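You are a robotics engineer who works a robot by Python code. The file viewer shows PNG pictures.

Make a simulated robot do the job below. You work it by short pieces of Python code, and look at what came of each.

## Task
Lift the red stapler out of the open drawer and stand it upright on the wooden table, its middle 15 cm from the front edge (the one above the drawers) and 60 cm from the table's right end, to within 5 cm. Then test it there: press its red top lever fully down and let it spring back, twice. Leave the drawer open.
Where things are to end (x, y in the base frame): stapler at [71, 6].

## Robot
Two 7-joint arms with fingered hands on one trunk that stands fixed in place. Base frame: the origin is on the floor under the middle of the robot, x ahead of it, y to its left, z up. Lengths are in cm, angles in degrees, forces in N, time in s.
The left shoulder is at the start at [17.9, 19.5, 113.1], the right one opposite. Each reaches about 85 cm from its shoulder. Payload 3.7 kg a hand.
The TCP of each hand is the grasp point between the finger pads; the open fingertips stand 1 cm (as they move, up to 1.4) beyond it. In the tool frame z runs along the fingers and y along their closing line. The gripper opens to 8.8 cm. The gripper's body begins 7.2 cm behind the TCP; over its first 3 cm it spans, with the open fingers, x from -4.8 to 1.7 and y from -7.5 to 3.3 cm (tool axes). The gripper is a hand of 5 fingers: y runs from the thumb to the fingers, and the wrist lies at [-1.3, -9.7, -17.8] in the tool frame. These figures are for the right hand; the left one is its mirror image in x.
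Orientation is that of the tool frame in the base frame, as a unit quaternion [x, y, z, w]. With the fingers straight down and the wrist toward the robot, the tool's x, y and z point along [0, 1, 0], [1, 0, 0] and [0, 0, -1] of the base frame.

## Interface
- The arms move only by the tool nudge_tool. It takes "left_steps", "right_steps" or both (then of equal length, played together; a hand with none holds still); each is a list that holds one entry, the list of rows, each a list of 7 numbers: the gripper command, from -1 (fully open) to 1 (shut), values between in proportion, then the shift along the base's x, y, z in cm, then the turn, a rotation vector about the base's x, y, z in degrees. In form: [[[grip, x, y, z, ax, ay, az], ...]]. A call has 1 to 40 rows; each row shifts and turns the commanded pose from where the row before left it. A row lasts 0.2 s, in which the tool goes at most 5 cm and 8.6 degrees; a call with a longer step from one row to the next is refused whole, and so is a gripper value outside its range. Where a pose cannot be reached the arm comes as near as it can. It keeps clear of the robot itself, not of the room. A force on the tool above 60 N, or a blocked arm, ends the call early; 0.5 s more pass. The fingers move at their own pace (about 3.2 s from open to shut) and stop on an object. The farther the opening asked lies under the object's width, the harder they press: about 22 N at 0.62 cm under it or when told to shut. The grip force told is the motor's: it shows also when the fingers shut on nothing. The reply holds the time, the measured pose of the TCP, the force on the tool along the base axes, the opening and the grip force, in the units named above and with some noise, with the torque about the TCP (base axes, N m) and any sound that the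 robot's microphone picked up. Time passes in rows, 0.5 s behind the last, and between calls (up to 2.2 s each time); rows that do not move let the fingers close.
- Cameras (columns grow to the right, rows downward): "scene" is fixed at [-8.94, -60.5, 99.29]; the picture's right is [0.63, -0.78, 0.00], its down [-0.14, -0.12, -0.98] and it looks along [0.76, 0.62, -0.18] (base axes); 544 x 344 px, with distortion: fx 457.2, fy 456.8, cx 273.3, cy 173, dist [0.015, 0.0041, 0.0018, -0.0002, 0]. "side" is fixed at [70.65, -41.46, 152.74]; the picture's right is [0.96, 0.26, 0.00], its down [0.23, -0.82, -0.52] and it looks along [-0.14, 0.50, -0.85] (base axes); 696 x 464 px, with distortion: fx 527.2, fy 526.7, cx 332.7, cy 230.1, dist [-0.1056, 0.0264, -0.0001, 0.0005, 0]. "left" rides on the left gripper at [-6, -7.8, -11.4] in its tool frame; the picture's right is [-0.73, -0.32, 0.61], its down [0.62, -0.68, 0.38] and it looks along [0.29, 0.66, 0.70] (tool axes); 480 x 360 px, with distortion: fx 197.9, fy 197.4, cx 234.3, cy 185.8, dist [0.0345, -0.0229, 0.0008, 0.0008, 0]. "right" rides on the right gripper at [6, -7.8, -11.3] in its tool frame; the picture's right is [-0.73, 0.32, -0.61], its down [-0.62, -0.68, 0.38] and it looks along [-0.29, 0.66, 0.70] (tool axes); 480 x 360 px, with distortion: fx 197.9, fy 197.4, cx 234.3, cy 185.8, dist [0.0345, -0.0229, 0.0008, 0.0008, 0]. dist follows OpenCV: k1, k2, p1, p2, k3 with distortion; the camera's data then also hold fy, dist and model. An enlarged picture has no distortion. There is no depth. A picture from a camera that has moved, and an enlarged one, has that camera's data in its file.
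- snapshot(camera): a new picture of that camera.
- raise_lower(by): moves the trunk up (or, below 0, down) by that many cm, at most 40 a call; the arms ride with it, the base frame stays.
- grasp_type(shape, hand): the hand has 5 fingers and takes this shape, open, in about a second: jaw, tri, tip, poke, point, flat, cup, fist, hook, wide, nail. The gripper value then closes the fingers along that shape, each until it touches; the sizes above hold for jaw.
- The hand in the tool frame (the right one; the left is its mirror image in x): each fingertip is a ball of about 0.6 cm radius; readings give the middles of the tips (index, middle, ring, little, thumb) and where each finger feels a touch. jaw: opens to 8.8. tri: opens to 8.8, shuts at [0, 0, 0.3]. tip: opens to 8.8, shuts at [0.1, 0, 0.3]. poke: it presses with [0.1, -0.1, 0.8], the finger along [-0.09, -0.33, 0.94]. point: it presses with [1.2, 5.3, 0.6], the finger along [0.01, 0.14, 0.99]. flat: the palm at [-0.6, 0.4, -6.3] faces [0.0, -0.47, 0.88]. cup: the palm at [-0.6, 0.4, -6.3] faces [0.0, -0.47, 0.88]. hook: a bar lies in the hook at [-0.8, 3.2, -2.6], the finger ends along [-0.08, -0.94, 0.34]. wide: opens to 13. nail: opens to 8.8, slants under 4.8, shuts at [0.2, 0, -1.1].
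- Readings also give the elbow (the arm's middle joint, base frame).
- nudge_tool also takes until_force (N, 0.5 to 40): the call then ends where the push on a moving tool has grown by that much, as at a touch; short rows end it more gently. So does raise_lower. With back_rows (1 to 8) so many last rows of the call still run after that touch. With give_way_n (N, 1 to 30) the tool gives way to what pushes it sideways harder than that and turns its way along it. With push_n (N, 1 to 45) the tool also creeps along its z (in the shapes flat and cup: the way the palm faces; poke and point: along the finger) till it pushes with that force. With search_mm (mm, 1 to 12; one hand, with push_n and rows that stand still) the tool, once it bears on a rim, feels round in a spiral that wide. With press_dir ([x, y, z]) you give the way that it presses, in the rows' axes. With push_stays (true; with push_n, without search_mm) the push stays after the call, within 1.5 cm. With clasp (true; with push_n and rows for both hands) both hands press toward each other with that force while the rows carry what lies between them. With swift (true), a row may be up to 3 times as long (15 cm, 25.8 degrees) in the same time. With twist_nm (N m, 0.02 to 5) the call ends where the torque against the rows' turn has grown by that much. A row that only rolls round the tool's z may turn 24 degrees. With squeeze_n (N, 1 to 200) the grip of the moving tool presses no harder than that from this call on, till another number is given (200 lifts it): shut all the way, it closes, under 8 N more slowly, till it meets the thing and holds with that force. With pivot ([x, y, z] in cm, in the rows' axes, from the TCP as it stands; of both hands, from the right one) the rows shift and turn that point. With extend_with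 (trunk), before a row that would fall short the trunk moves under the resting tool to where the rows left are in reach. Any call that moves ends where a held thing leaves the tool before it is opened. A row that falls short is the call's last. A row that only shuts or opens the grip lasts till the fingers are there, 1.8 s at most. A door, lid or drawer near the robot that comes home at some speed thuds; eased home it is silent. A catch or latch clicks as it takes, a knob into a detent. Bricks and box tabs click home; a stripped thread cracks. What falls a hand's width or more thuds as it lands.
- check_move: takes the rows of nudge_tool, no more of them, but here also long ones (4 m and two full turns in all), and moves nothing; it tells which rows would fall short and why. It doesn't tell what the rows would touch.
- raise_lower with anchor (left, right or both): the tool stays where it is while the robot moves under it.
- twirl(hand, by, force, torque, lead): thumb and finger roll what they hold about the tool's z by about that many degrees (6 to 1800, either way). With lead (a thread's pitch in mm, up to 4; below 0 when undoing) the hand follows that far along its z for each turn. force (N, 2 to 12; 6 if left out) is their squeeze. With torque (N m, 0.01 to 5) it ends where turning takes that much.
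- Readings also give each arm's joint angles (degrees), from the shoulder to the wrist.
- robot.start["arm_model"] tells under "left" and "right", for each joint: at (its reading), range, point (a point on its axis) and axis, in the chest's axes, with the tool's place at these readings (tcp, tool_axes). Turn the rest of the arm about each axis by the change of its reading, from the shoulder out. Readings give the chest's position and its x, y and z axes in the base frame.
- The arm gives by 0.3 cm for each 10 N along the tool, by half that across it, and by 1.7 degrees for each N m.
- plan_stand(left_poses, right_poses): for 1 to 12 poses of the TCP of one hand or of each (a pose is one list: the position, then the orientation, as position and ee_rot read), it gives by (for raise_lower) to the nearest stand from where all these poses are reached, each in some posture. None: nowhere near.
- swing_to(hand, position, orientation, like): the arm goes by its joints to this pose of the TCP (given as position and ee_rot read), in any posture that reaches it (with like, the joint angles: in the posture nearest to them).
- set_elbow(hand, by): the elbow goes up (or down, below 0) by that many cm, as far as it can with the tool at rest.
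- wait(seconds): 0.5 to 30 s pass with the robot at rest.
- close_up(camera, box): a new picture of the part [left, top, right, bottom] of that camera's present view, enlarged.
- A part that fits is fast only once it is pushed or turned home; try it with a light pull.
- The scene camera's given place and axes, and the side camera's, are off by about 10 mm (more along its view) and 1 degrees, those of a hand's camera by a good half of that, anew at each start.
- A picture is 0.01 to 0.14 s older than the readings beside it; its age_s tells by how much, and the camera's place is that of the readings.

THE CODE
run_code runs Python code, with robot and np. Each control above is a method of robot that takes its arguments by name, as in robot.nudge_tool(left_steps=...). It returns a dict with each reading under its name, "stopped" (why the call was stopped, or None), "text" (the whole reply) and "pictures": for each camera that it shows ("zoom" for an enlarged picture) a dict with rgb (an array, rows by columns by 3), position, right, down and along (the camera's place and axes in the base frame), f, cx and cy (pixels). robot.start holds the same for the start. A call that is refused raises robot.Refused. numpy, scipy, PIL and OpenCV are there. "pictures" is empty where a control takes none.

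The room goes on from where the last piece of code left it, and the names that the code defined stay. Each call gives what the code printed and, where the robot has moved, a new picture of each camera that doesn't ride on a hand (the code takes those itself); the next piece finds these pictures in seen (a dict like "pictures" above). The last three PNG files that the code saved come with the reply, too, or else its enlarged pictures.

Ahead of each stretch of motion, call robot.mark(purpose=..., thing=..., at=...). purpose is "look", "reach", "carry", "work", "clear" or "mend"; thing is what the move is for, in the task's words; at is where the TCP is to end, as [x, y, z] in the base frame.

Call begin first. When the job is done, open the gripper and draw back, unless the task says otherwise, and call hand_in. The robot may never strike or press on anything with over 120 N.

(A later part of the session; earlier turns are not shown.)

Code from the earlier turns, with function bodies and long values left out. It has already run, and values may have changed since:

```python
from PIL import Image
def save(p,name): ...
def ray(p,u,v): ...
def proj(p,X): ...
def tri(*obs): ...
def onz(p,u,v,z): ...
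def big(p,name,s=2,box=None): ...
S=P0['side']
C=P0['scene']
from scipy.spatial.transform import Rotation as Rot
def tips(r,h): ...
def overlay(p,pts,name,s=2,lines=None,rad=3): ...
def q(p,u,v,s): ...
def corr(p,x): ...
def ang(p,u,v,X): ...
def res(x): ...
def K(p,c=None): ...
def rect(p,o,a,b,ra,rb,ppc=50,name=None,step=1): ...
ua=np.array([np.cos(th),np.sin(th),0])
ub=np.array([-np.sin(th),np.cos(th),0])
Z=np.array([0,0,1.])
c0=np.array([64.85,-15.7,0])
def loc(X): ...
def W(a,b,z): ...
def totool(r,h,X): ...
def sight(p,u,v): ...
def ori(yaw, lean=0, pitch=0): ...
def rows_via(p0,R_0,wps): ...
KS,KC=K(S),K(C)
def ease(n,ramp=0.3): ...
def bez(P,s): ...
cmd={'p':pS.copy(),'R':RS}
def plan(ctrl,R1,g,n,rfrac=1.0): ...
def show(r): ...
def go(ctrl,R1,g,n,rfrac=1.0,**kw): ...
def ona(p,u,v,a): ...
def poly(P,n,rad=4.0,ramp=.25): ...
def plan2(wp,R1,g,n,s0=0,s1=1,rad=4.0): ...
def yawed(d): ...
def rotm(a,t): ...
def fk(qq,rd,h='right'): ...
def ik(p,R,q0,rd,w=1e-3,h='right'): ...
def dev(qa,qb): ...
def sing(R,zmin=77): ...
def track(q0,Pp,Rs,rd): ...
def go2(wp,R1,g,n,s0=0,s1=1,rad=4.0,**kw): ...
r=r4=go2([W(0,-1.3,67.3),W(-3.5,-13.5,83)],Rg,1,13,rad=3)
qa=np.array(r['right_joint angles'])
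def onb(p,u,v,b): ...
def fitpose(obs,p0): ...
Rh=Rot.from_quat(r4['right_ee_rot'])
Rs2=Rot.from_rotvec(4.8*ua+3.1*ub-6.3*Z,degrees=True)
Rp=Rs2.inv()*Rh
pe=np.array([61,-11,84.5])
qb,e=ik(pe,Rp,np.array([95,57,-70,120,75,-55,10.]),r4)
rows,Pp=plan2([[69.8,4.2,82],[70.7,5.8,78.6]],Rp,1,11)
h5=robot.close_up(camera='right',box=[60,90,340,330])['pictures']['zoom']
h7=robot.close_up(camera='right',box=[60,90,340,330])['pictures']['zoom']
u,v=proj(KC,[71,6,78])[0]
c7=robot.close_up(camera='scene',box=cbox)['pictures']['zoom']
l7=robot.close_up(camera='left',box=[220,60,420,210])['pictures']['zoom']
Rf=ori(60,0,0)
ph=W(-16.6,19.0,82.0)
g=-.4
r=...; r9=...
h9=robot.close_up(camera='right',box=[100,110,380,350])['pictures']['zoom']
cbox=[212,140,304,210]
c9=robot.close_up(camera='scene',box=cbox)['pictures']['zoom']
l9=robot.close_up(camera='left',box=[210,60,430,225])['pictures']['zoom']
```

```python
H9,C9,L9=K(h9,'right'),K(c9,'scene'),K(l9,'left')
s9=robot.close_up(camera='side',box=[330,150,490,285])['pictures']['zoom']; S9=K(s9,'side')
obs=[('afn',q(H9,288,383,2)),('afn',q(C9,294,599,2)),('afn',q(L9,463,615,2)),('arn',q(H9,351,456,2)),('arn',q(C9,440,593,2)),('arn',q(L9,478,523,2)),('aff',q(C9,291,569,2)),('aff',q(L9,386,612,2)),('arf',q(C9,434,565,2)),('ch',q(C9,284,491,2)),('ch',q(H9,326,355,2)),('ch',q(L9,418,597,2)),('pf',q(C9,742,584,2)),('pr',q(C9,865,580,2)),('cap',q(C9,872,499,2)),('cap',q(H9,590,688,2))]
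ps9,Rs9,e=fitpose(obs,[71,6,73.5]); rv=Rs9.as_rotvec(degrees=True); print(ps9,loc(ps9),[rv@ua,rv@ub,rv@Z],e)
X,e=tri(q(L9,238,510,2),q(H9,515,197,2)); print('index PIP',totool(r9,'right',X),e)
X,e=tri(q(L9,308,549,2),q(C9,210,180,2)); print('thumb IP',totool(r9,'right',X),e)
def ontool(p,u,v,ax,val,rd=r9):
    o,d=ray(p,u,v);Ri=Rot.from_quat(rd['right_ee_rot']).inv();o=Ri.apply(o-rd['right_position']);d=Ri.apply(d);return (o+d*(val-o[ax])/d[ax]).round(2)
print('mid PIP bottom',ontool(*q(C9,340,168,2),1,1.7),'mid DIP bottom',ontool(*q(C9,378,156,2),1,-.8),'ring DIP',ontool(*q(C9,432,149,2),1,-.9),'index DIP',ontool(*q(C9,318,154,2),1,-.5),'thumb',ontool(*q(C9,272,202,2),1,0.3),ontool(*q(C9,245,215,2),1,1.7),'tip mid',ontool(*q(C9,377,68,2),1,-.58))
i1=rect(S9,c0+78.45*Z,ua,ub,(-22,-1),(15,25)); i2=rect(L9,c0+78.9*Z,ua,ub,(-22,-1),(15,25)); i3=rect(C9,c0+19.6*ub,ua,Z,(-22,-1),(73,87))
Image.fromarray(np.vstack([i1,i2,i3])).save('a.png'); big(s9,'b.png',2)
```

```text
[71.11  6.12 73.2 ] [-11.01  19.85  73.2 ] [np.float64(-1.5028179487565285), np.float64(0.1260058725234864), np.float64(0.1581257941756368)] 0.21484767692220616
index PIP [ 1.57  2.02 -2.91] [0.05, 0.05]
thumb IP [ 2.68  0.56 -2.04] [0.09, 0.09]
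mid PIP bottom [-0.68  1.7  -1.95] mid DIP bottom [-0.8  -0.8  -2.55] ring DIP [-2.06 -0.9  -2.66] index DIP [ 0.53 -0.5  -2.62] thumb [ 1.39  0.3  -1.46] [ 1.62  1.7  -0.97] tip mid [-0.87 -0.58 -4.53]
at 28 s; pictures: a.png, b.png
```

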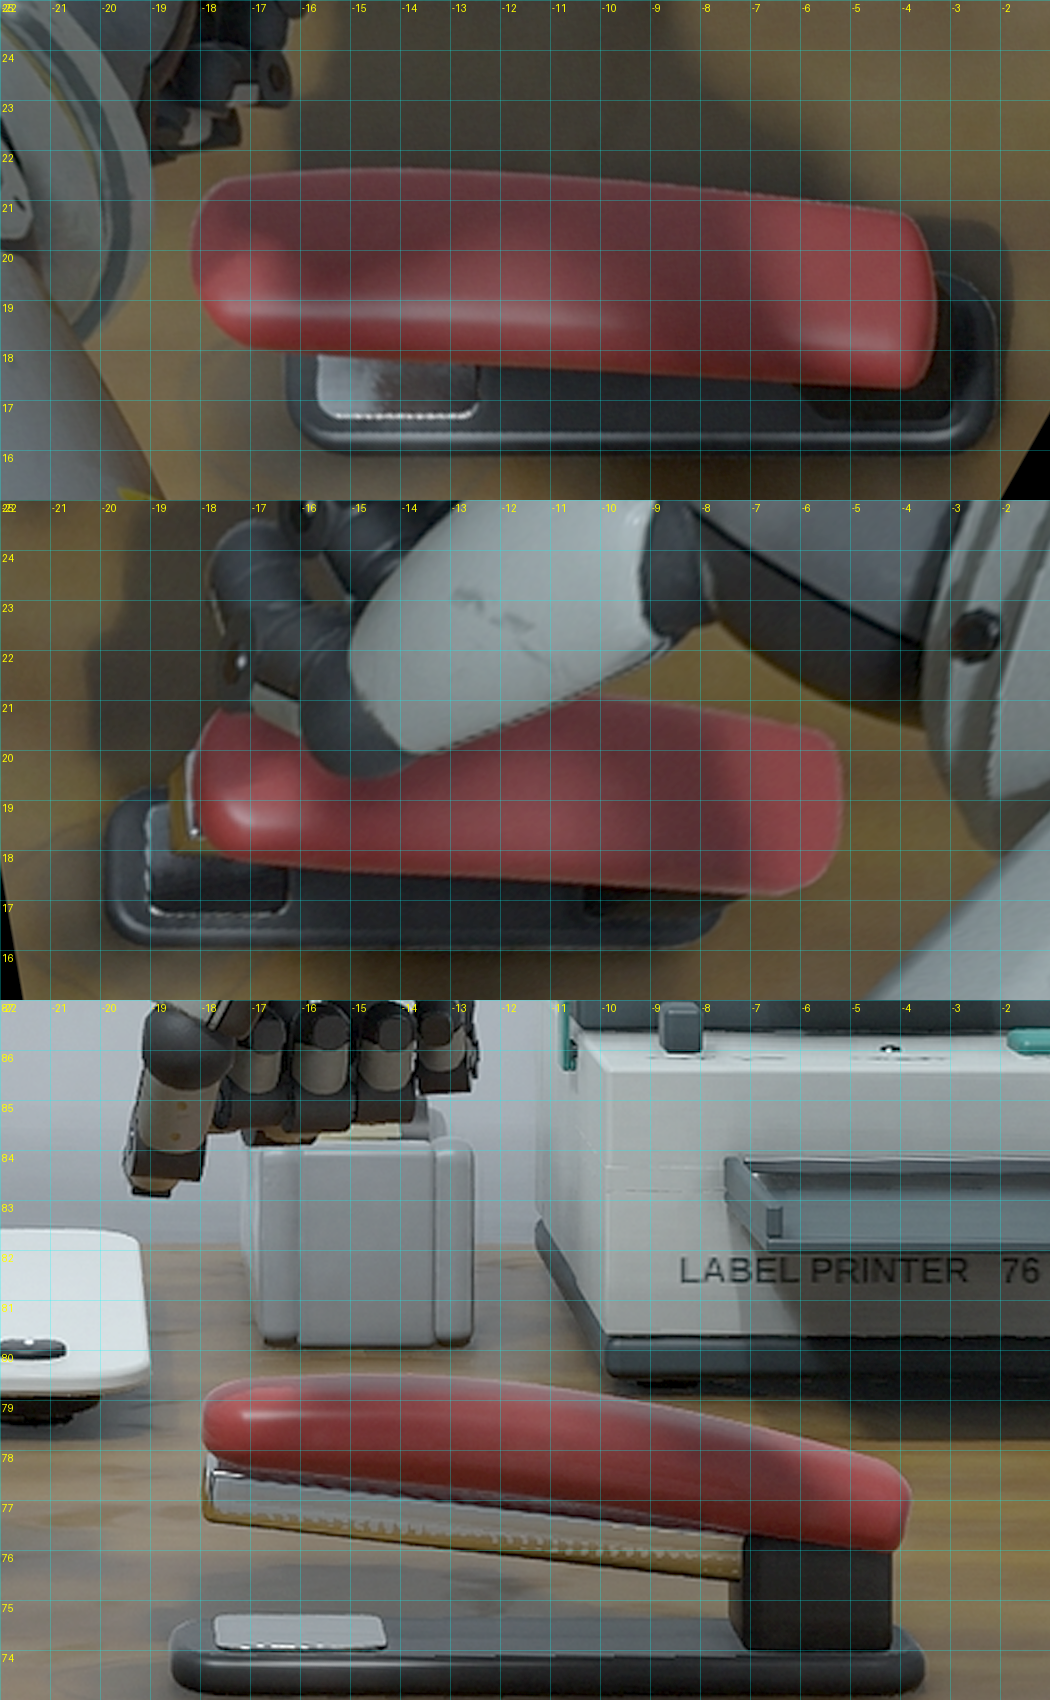

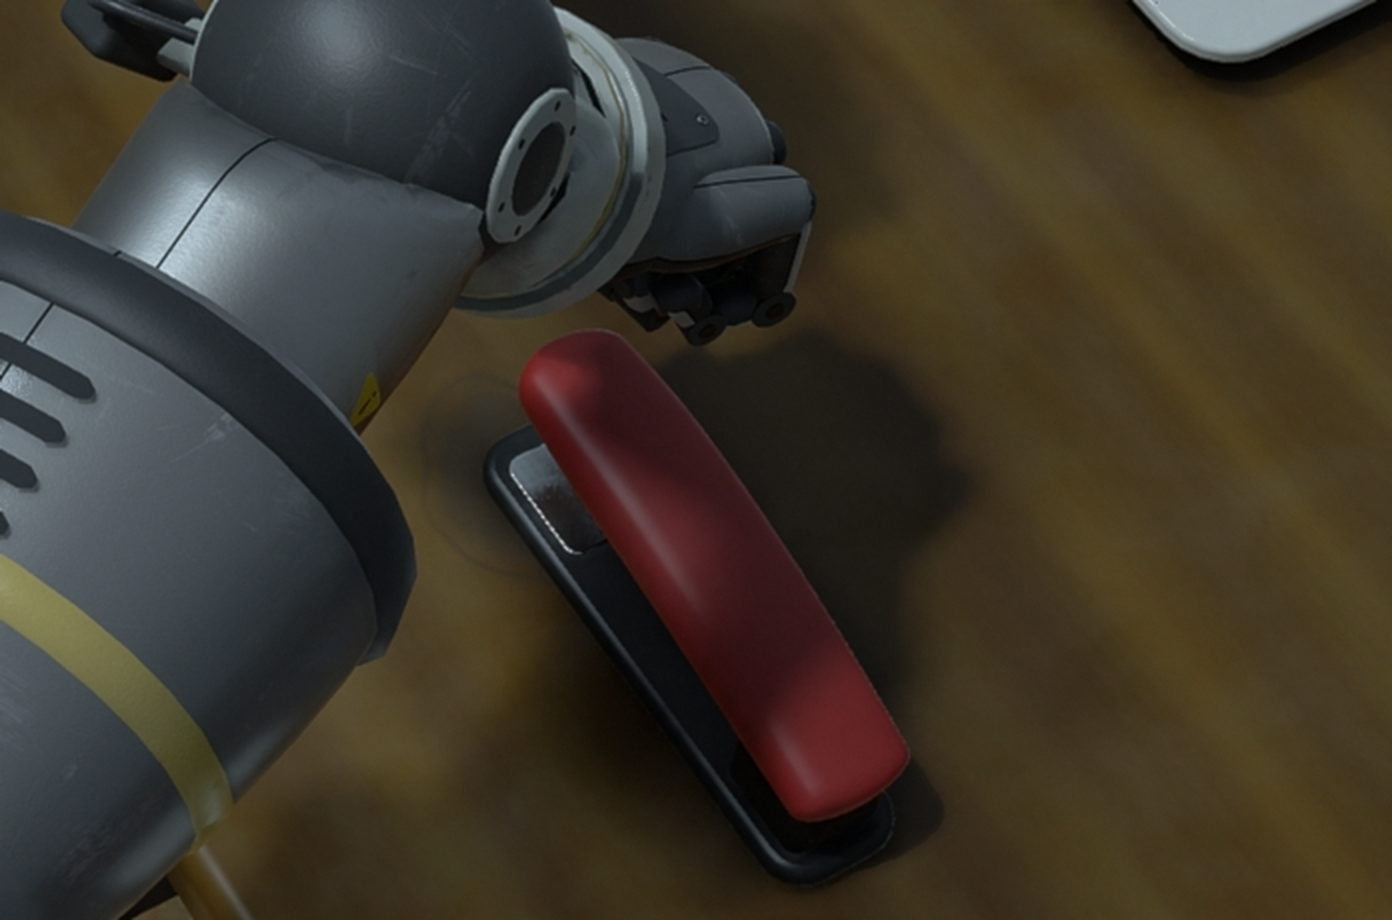

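```python
pT=W(-16.5,17.9,78.2)
robot.mark(purpose='work',thing="stapler's red top lever",at=[float(x) for x in W(-16.85,17.9,75.3)])
r=go2([W(-16.5,17.95,79.8),pT],Rf,-1,5,rad=1.5)
def pressrows(zend=74.3):
    wps=[]
    for z in np.arange(77.95,zend-.01,-.25):
        a=-16.5-np.interp(77.55-z,[0,1,2.1,4],[0,.24,.4,.4]); wps.append((-1,W(a,17.9,z),Rf))
    return rows_via(pT,Rf,wps)
if r['stopped'] is None and np.abs(np.array(r['right_fingertips'])-r9['right_fingertips']).max()<.3:
    ck=robot.check_move(right_steps=[pressrows()])['text']; assert ck.startswith('every'),ck
    r=r10=robot.nudge_tool(right_steps=[pressrows()],until_force=28); show(r)
c10=robot.close_up(camera='scene',box=cbox)['pictures']['zoom']; big(c10,'c.png',2)
l10=robot.close_up(camera='left',box=[240,110,400,230])['pictures']['zoom']; big(l10,'b.png',2)
```

```text
stopped None t 29.4 loc [-16.46  17.73  78.27]
time_s: 29.4
left_position: [60.35, 14.18, 90.73]
left_elbow: [40.19, 35.45, 87.68]
right_position: [65.75, 8.48, 78.27]
right_ee_rot: [0.258, 0.966, -0.001, -0.003]
right_wrist_force: [0.3, -0.7, -0.4]
right_moment: [0.01, -0.01, 0.02]
right_grip_width: 0.0
right_grasp_force: 0.0
right_shape: fist
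right_fingertips: [[0.5, -0.46, -4.76], [-0.82, -0.47, -4.78], [-2.16, -0.77, -5.16], [-3.09, -0.89, -5.65], [1.7, 1.43, -1.56]]
right_joint angles: [94.5, 20.9, -77.0, 96.0, 56.7, -58.4, 12.8]
right_elbow: [49.55, -28.63, 94.79]
right joints allow a turn about the tool's z of: [60.0, -140.0]
trunk travel left (down, up): [-12.0, 29.6]
chest position: [19.17, 0.02, 110.44]
chest axes: [[0.8429, 0.0, -0.538], [0.0, 1.0, 0.0], [0.538, 0.0, 0.8429]]
at 29 s; pictures: scene, side, c.png, b.png
```

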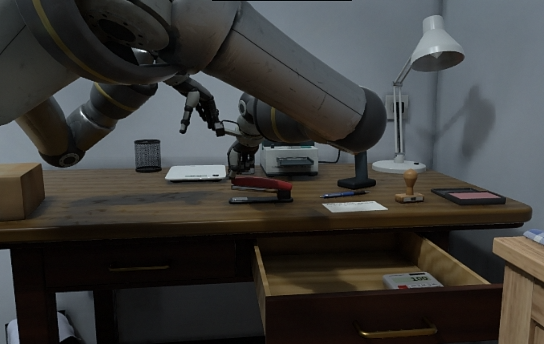

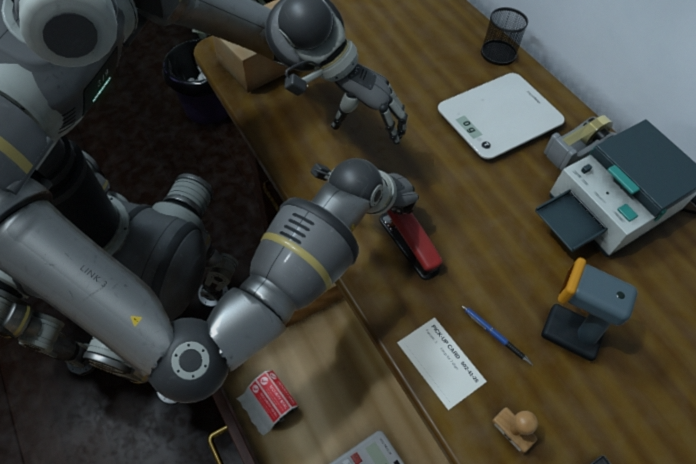

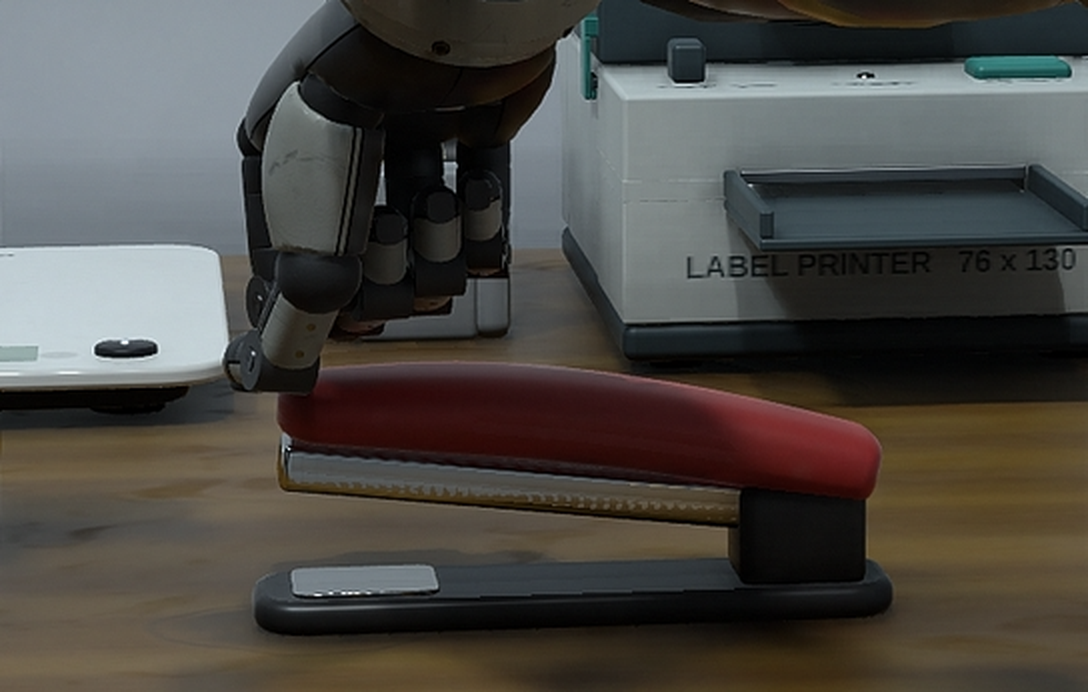

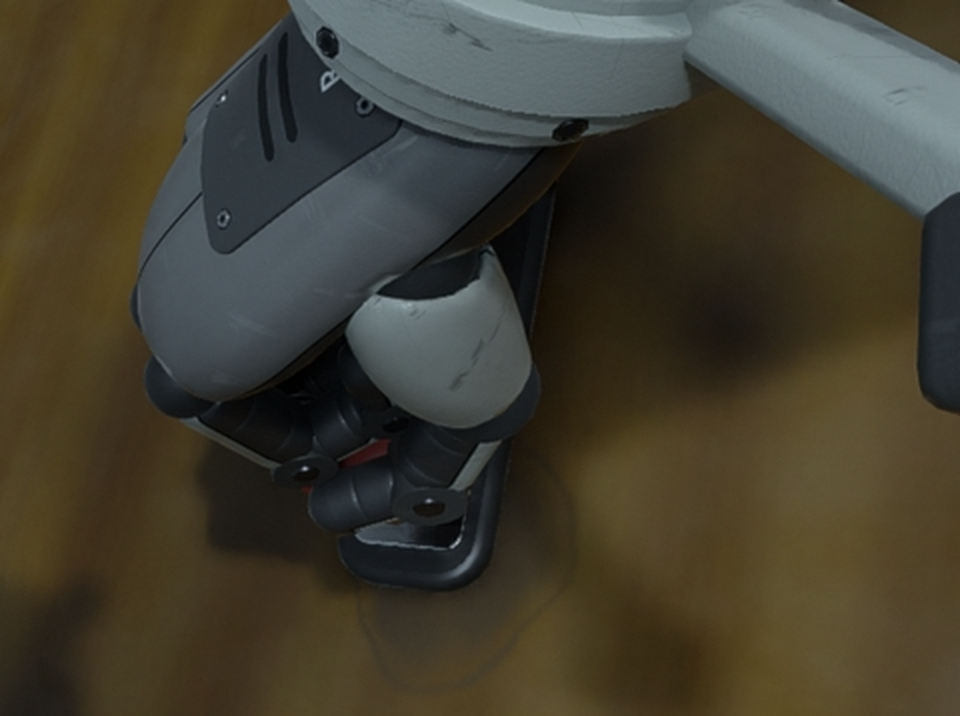

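```python
C10,L10=K(c10,'scene'),K(l10,'left')
X,e=tri(q(L10,305,471,2),q(C10,254,299,2)); print('index PIP',totool(r,'right',X),e)
pT2=W(-16.7,17.95,78.2)
def pressrows(p0,zend=74.3):
    wps=[]
    for z in np.arange(77.95,zend-.01,-.25):
        a=-16.7-np.interp(77.55-z,[0,1,2.1,4],[0,.24,.4,.4]); wps.append((-1,W(a,17.95,z),Rf))
    return rows_via(p0,Rf,wps)
ck=robot.check_move(right_steps=[pressrows(pT)])['text']; assert ck.startswith('every'),ck
r=r10=robot.nudge_tool(right_steps=[pressrows(pT)],until_force=28); show(r)
c10=robot.close_up(camera='scene',box=cbox)['pictures']['zoom']; big(c10,'c.png',2)
l10=robot.close_up(camera='left',box=[240,110,400,230])['pictures']['zoom']; big(l10,'b.png',2)
```

```text
index PIP [ 1.56  1.83 -2.93] [0.03, 0.03]
stopped None t 32.9 loc [-17.3   18.06  75.56]
time_s: 32.9
left_position: [60.16, 14.08, 90.89]
left_elbow: [40.3, 35.47, 87.25]
right_position: [65.39, 9.3, 75.56]
right_ee_rot: [0.258, 0.966, 0.009, 0.006]
right_wrist_force: [-0.2, -0.7, 17.8]
right_moment: [0.21, -0.28, 0.02]
right_grip_width: 0.0
right_grasp_force: 0.1
right_shape: fist
right_fingertips: [[0.5, -0.46, -4.76], [-0.75, -0.64, -4.94], [-2.16, -0.77, -5.16], [-3.09, -0.89, -5.65], [1.7, 1.43, -1.56]]
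right_touch: [-, [-1.02, 1.63, -2.13], -, -, -]
right_joint angles: [91.3, 20.0, -77.9, 94.2, 52.9, -55.0, 12.6]
right_elbow: [48.54, -27.87, 93.54]
right joints allow a turn about the tool's z of: [60.0, -120.0]
trunk travel left (down, up): [-12.0, 29.6]
chest position: [19.03, -0.04, 110.47]
chest axes: [[0.8441, 0.0002, -0.5361], [0.0, 1.0, 0.0003], [0.5361, -0.0003, 0.8441]]
heard: thud
at 33 s; pictures: scene, side, c.png, b.png
```

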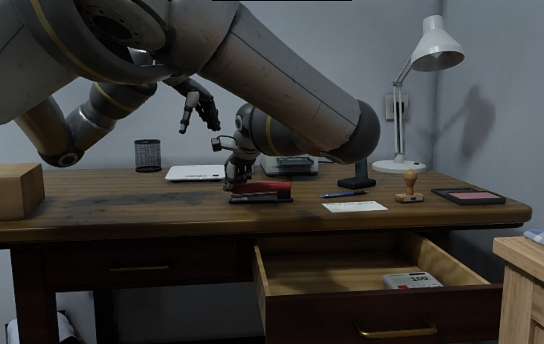

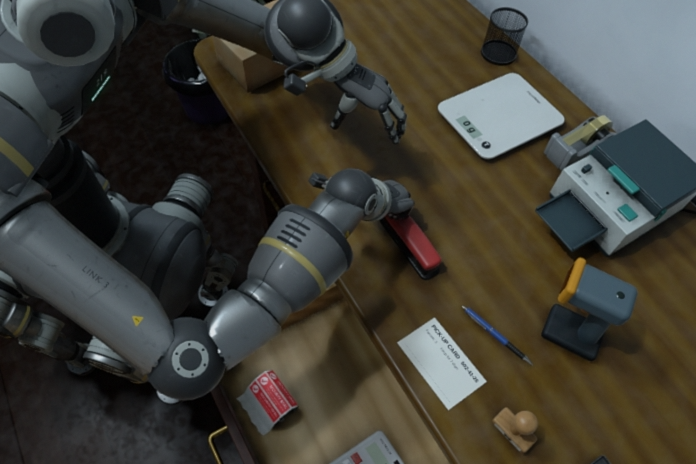

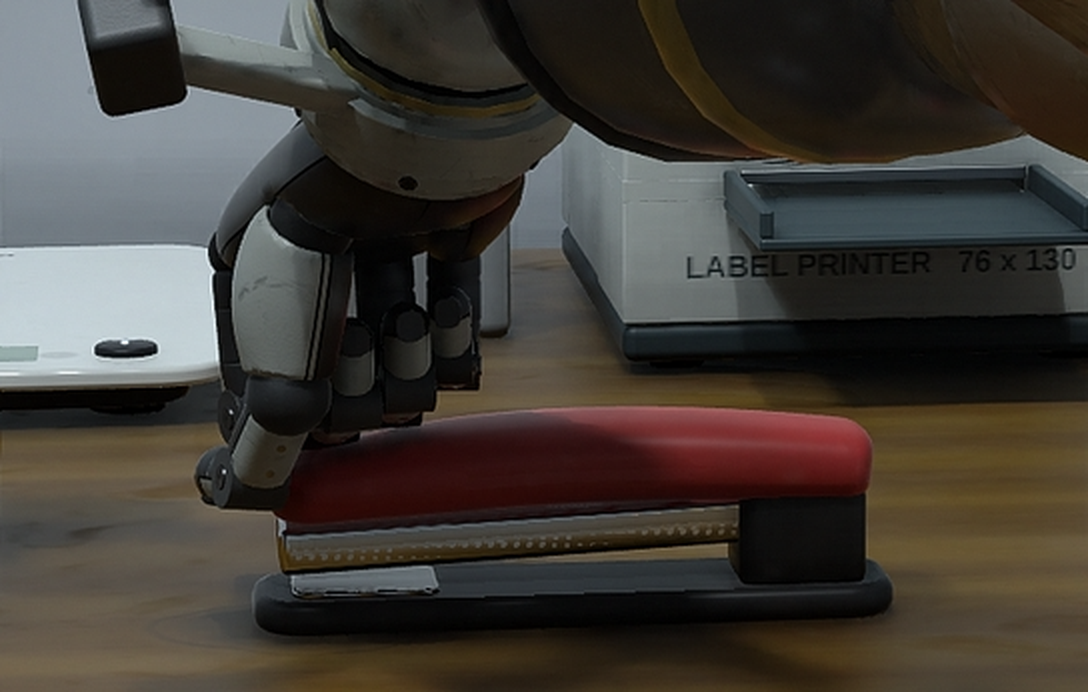

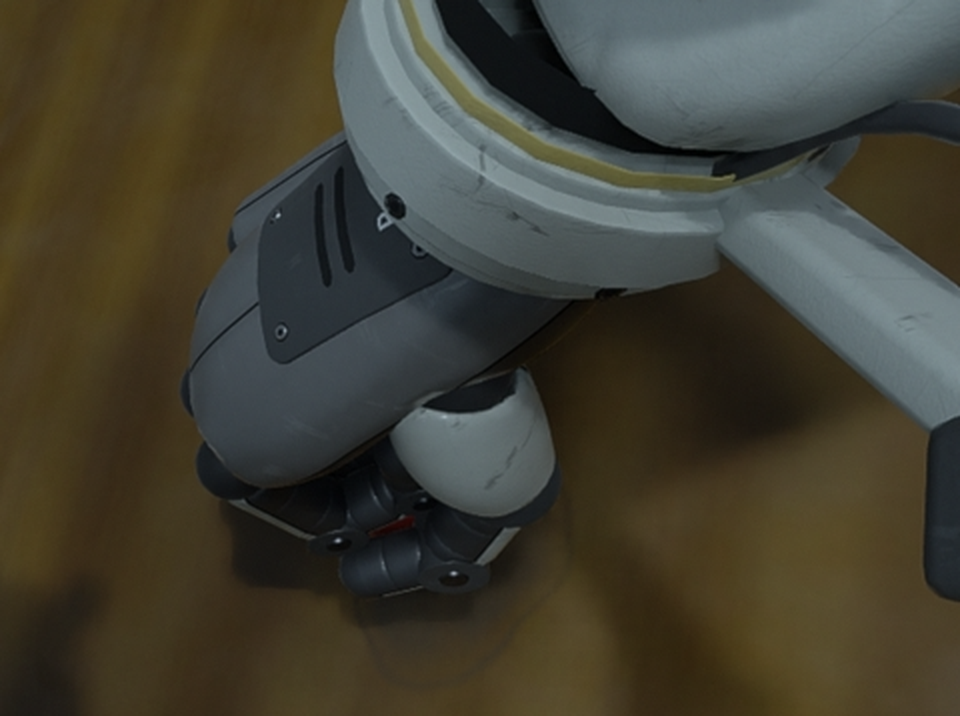

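```python
r=r11=robot.nudge_tool(right_steps=[[[-1,0.02,-0.04,-.25,0,0,0]]*4],until_force=20); show(r)
c11=robot.close_up(camera='scene',box=cbox)['pictures']['zoom']; big(c11,'c.png',2)
ims=[Image.fromarray(c['rgb']).crop((110,230,270,325)).resize((960,570),Image.LANCZOS) for c in (c10,c11)]
Image.fromarray(np.vstack(ims)).save('b.png')
```

```text
stopped None t 34.0 loc [-17.18  18.22  75.39]
time_s: 34.0
left_position: [60.06, 14.19, 90.87]
left_elbow: [40.3, 35.47, 87.25]
right_position: [65.58, 9.33, 75.39]
right_ee_rot: [0.256, 0.966, 0.017, 0.012]
right_wrist_force: [-6.4, -2.6, 34.3]
right_moment: [0.34, -0.68, 0.03]
right_grip_width: 0.0
right_grasp_force: 0.0
right_shape: fist
right_fingertips: [[0.5, -0.46, -4.76], [-0.84, -0.59, -5.07], [-2.16, -0.77, -5.16], [-3.09, -0.89, -5.65], [1.7, 1.43, -1.56]]
right_touch: [-, [-1.01, 1.66, -2.13], -, -, -]
right_joint angles: [90.7, 20.1, -77.8, 94.0, 52.1, -53.8, 12.1]
right_elbow: [48.73, -28.41, 93.19]
right joints allow a turn about the tool's z of: [70.0, -110.0]
trunk travel left (down, up): [-12.0, 29.6]
chest position: [18.73, -0.07, 110.66]
chest axes: [[0.8453, 0.0003, -0.5342], [0.0, 1.0, 0.0006], [0.5342, -0.0005, 0.8453]]
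at 34 s; pictures: scene, side, c.png, b.png
```

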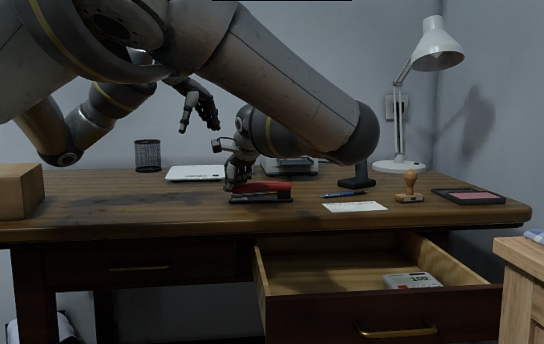

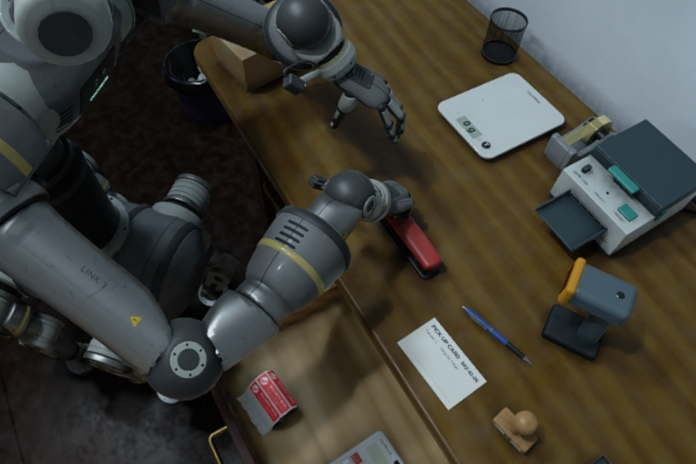

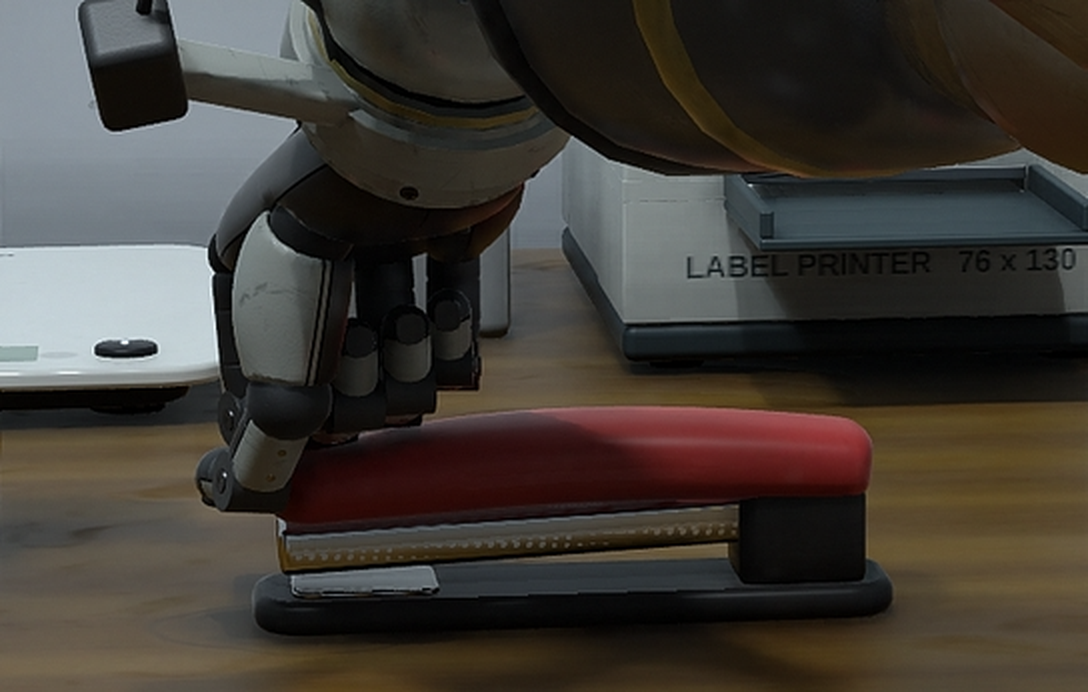

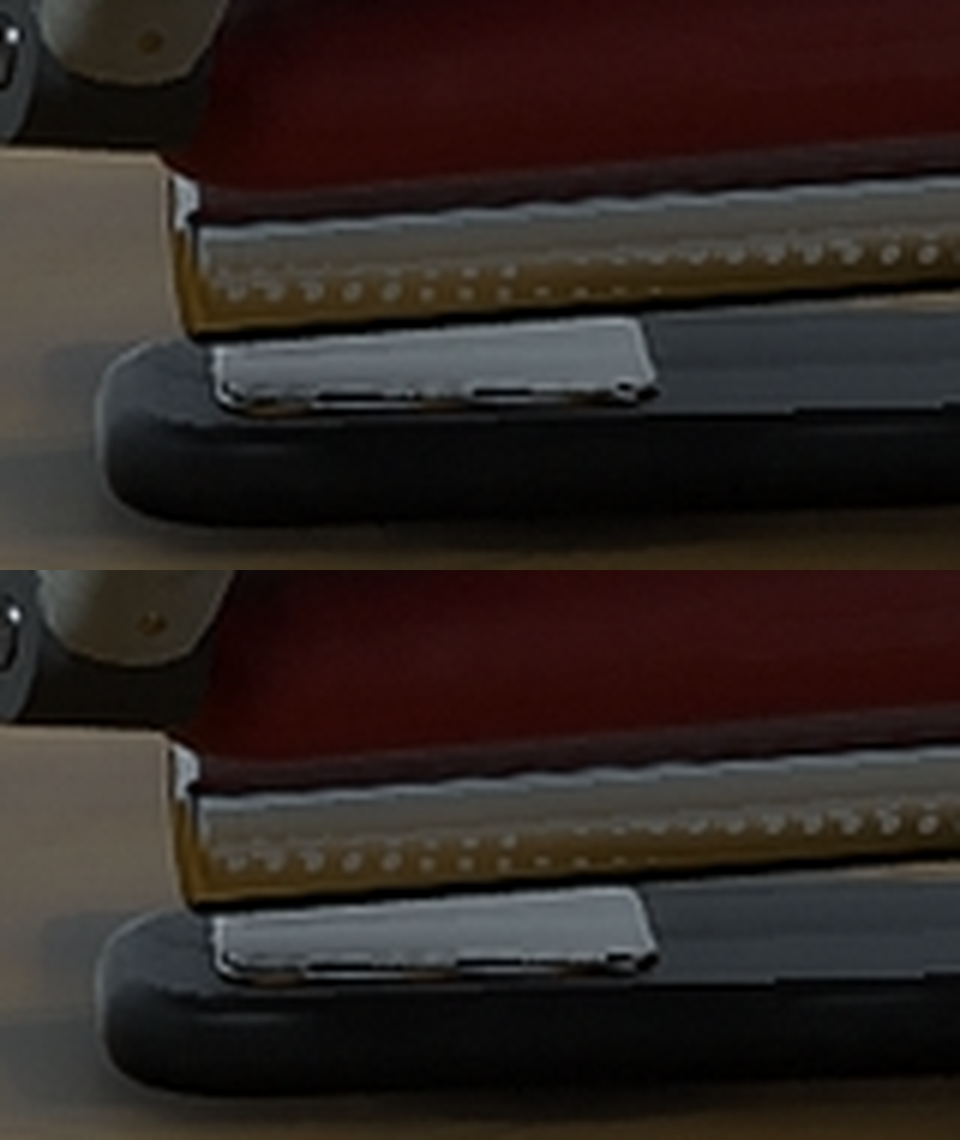

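```python
cmd['p']=pT+np.array(pressrows(pT))[:,1:4].sum(0)+4*np.array([.02,-.04,-.25]); cmd['R']=Rf; print(loc(cmd['p']))
pU=W(-16.7,17.95,78.5)
robot.mark(purpose='work',thing="stapler's red top lever",at=[float(x) for x in pU])
r=r12=go2([W(-17.05,17.95,75.8),pU],Rf,-1,7,rad=1.5)
c12=robot.close_up(camera='scene',box=cbox)['pictures']['zoom']; big(c12,'a.png',2)
def redmask(c):
    a=c['rgb'].astype(int); return (a[...,0]>2*a[...,1]+8)&(a[...,0]>2*a[...,2]+8)
def redy(c): m=redmask(c)[170:290,195:225]; return np.nonzero(m)[0].mean()
print('lever rows',redy(c9),redy(c11),redy(c12))
if r['stopped'] is None and abs(redy(c12)-redy(c9))<2.5 and np.linalg.norm(np.array(r['right_position'])-pU)<.4:
    pD=W(-17.05,17.95,74.3)
    robot.mark(purpose='work',thing="stapler's red top lever",at=[float(x) for x in W(-17.2,18,75.5)])
    r=r13=go2([W(-16.7,17.95,77.5),W(-17.05,17.95,75.6),pD],Rf,-1,13,rad=1,until_force=30)
    c13=robot.close_up(camera='scene',box=cbox)['pictures']['zoom']; big(c13,'c.png',2); print(redy(c13))
```

```text
[-16.93  17.89  73.45]
stopped None t 36.6 loc [-16.72  17.9   78.44]
time_s: 36.6
left_position: [60.2, 14.18, 90.84]
left_elbow: [40.28, 35.76, 87.45]
right_position: [65.69, 8.78, 78.44]
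right_ee_rot: [0.257, 0.966, 0.0, 0.001]
right_wrist_force: [0.6, -0.8, -0.6]
right_moment: [-0.03, 0.03, -0.01]
right_grip_width: 0.0
right_grasp_force: 0.0
right_shape: fist
right_fingertips: [[0.5, -0.46, -4.76], [-0.82, -0.61, -4.85], [-2.16, -0.77, -5.16], [-3.09, -0.89, -5.65], [1.7, 1.43, -1.56]]
right_joint angles: [94.6, 20.7, -76.9, 96.4, 56.2, -58.8, 13.4]
right_elbow: [49.57, -28.62, 94.7]
right joints allow a turn about the tool's z of: [60.0, -140.0]
trunk travel left (down, up): [-12.0, 29.6]
chest position: [19.19, 0.09, 110.47]
chest axes: [[0.8423, 0.0, -0.5391], [0.0, 1.0, 0.0], [0.5391, 0.0, 0.8423]]
lever rows 37.67224409448819 68.85416666666667 38.07056451612903
stopped None t 39.5 loc [-17.18  18.12  75.47]
time_s: 39.5
left_position: [60.19, 14.23, 90.78]
left_elbow: [40.17, 35.32, 87.81]
right_position: [65.52, 9.26, 75.47]
right_ee_rot: [0.257, 0.966, 0.011, 0.007]
right_wrist_force: [0.5, -1.4, 22.4]
right_moment: [0.25, -0.36, -0.01]
right_grip_width: 0.0
right_grasp_force: 0.0
right_shape: fist
right_fingertips: [[0.5, -0.46, -4.76], [-0.78, -0.69, -5.0], [-2.16, -0.77, -5.16], [-3.09, -0.89, -5.65], [1.7, 1.43, -1.56]]
right_touch: [-, [-1.0, 1.49, -2.07], -, -, -]
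right_joint angles: [91.1, 20.0, -77.7, 94.0, 52.7, -54.7, 12.3]
right_elbow: [48.48, -28.08, 93.16]
right joints allow a turn about the tool's z of: [60.0, -120.0]
trunk travel left (down, up): [-12.0, 29.6]
chest position: [18.93, -0.09, 110.5]
chest axes: [[0.8438, 0.0002, -0.5367], [0.0, 1.0, 0.0003], [0.5367, -0.0003, 0.8438]]
heard: thud
68.73521126760564
at 40 s; pictures: scene, side, a.png, c.png
```

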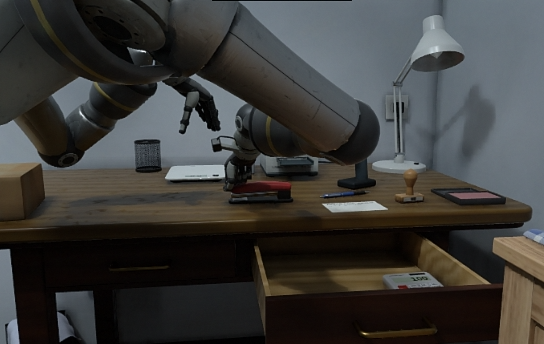

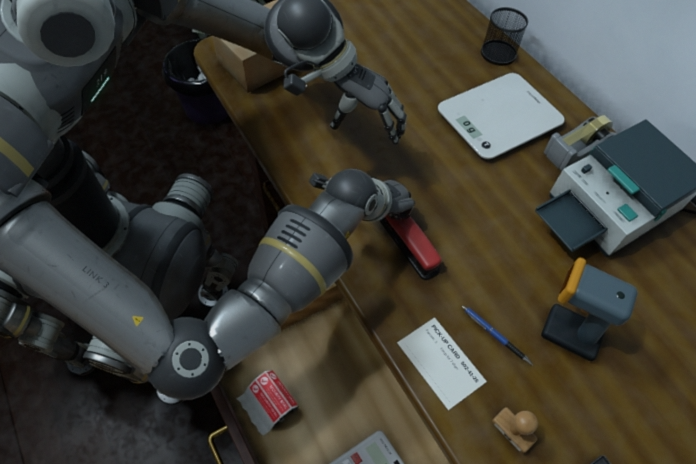

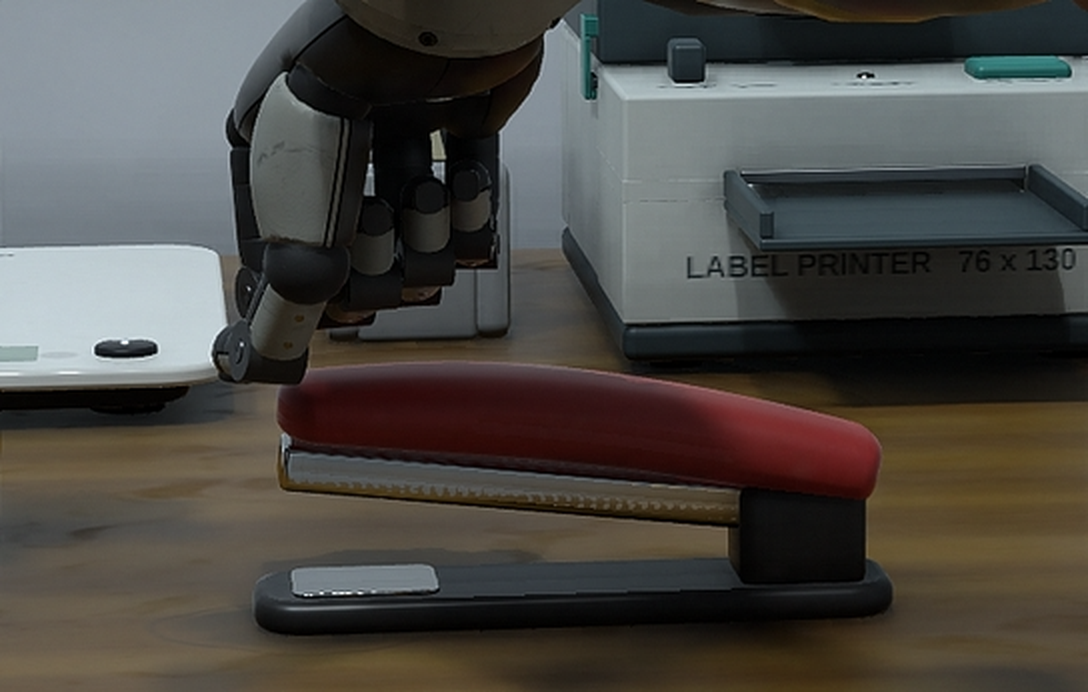

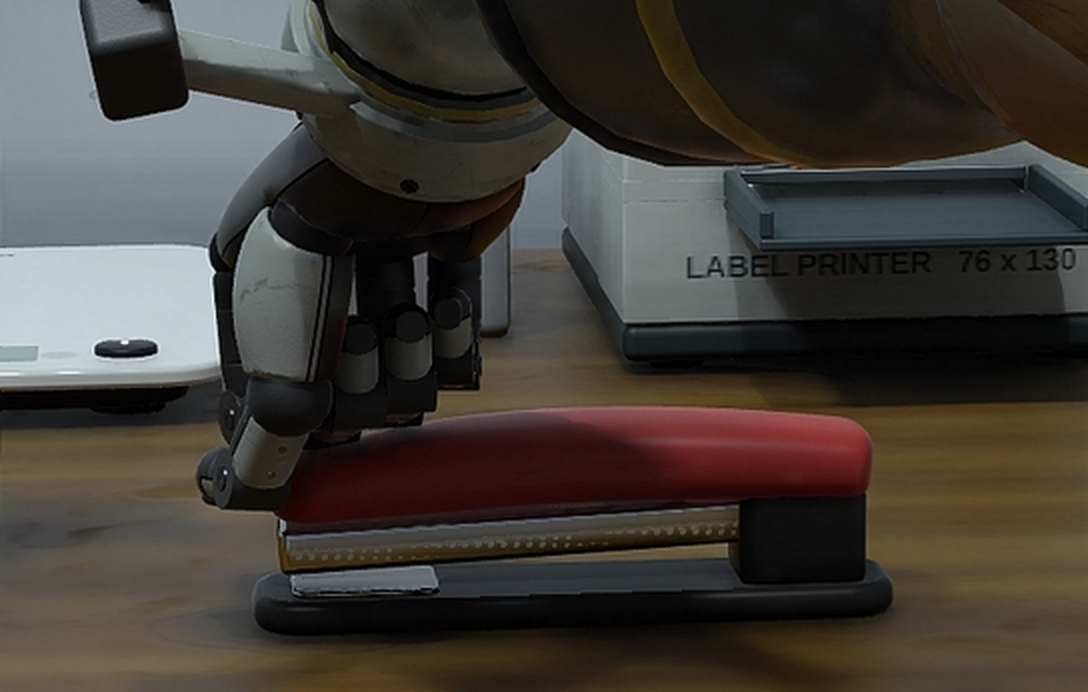

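```python
pE=np.array([61,-10,90.])
robot.mark(purpose='clear',thing='red stapler',at=[float(x) for x in pE])
r=go2([W(-16.9,17.95,81.8),pE],ori(50),-1,16,rad=2.5)
if r['stopped'] is None:
    r=robot.grasp_type(shape='jaw',hand='right'); show(r)
c14=robot.close_up(camera='scene',box=cbox)['pictures']['zoom']; big(c14,'a.png',2); print(redy(c14),redy(c9))
s14=robot.snapshot(camera='side')['pictures']['side']; cc=robot.snapshot(camera='scene')['pictures']['scene']
Image.fromarray(((s14['rgb'].astype(int)+S['rgb'])//2).astype(np.uint8)).resize((1392,928)).save('b.png')
Image.fromarray(((cc['rgb'].astype(int)+C['rgb'])//2).astype(np.uint8)).resize((1088,688)).save('c.png')
```

```text
stopped None t 43.4 loc [-6.76  1.22 90.  ]
time_s: 43.4
left_position: [60.32, 14.3, 90.87]
left_elbow: [40.42, 35.64, 87.53]
right_position: [60.93, -10.06, 90.0]
right_ee_rot: [0.343, 0.939, -0.001, -0.001]
right_wrist_force: [-0.6, -0.3, 0.1]
right_moment: [0.06, -0.02, -0.03]
right_grip_width: 0.0
right_grasp_force: 0.0
right_shape: fist
right_fingertips: [[0.5, -0.46, -4.76], [-0.77, -0.6, -4.78], [-2.16, -0.77, -5.16], [-3.09, -0.89, -5.65], [1.7, 1.43, -1.56]]
right_joint angles: [98.4, 54.0, -64.6, 125.2, 70.4, -67.2, 18.3]
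right_elbow: [41.09, -44.79, 101.77]
right joints allow a turn about the tool's z of: [140.0, -190.0]
trunk travel left (down, up): [-12.0, 29.6]
chest position: [19.15, -0.05, 110.41]
chest axes: [[0.8424, 0.0, -0.5389], [0.0, 1.0, 0.0], [0.5389, 0.0, 0.8424]]
stopped None t 44.3 loc [-6.77  1.22 89.98]
time_s: 44.3
left_position: [60.32, 14.31, 90.86]
left_elbow: [40.42, 35.64, 87.53]
right_position: [60.93, -10.05, 89.98]
right_ee_rot: [0.343, 0.939, -0.001, -0.001]
right_wrist_force: [-0.3, 0.7, 0.1]
right_moment: [0.02, 0.02, -0.03]
right_grip_width: 8.04
right_grasp_force: 0.2
right_shape: jaw
right_fingertips: [[0.65, 4.63, 0.27], [-0.94, 4.62, 0.4], [-2.29, 4.2, 0.27], [-3.74, 3.94, -1.2], [0.31, -4.72, 0.2]]
right_joint angles: [98.4, 53.9, -64.6, 125.2, 70.4, -67.2, 18.3]
right_elbow: [41.09, -44.79, 101.77]
trunk travel left (down, up): [-12.0, 29.6]
chest position: [19.15, -0.05, 110.41]
chest axes: [[0.8424, 0.0, -0.5389], [0.0, 1.0, 0.0], [0.5389, 0.0, 0.8424]]
38.17725752508361 37.67224409448819
at 44 s; pictures: scene, side, a.png, b.png, c.png
```

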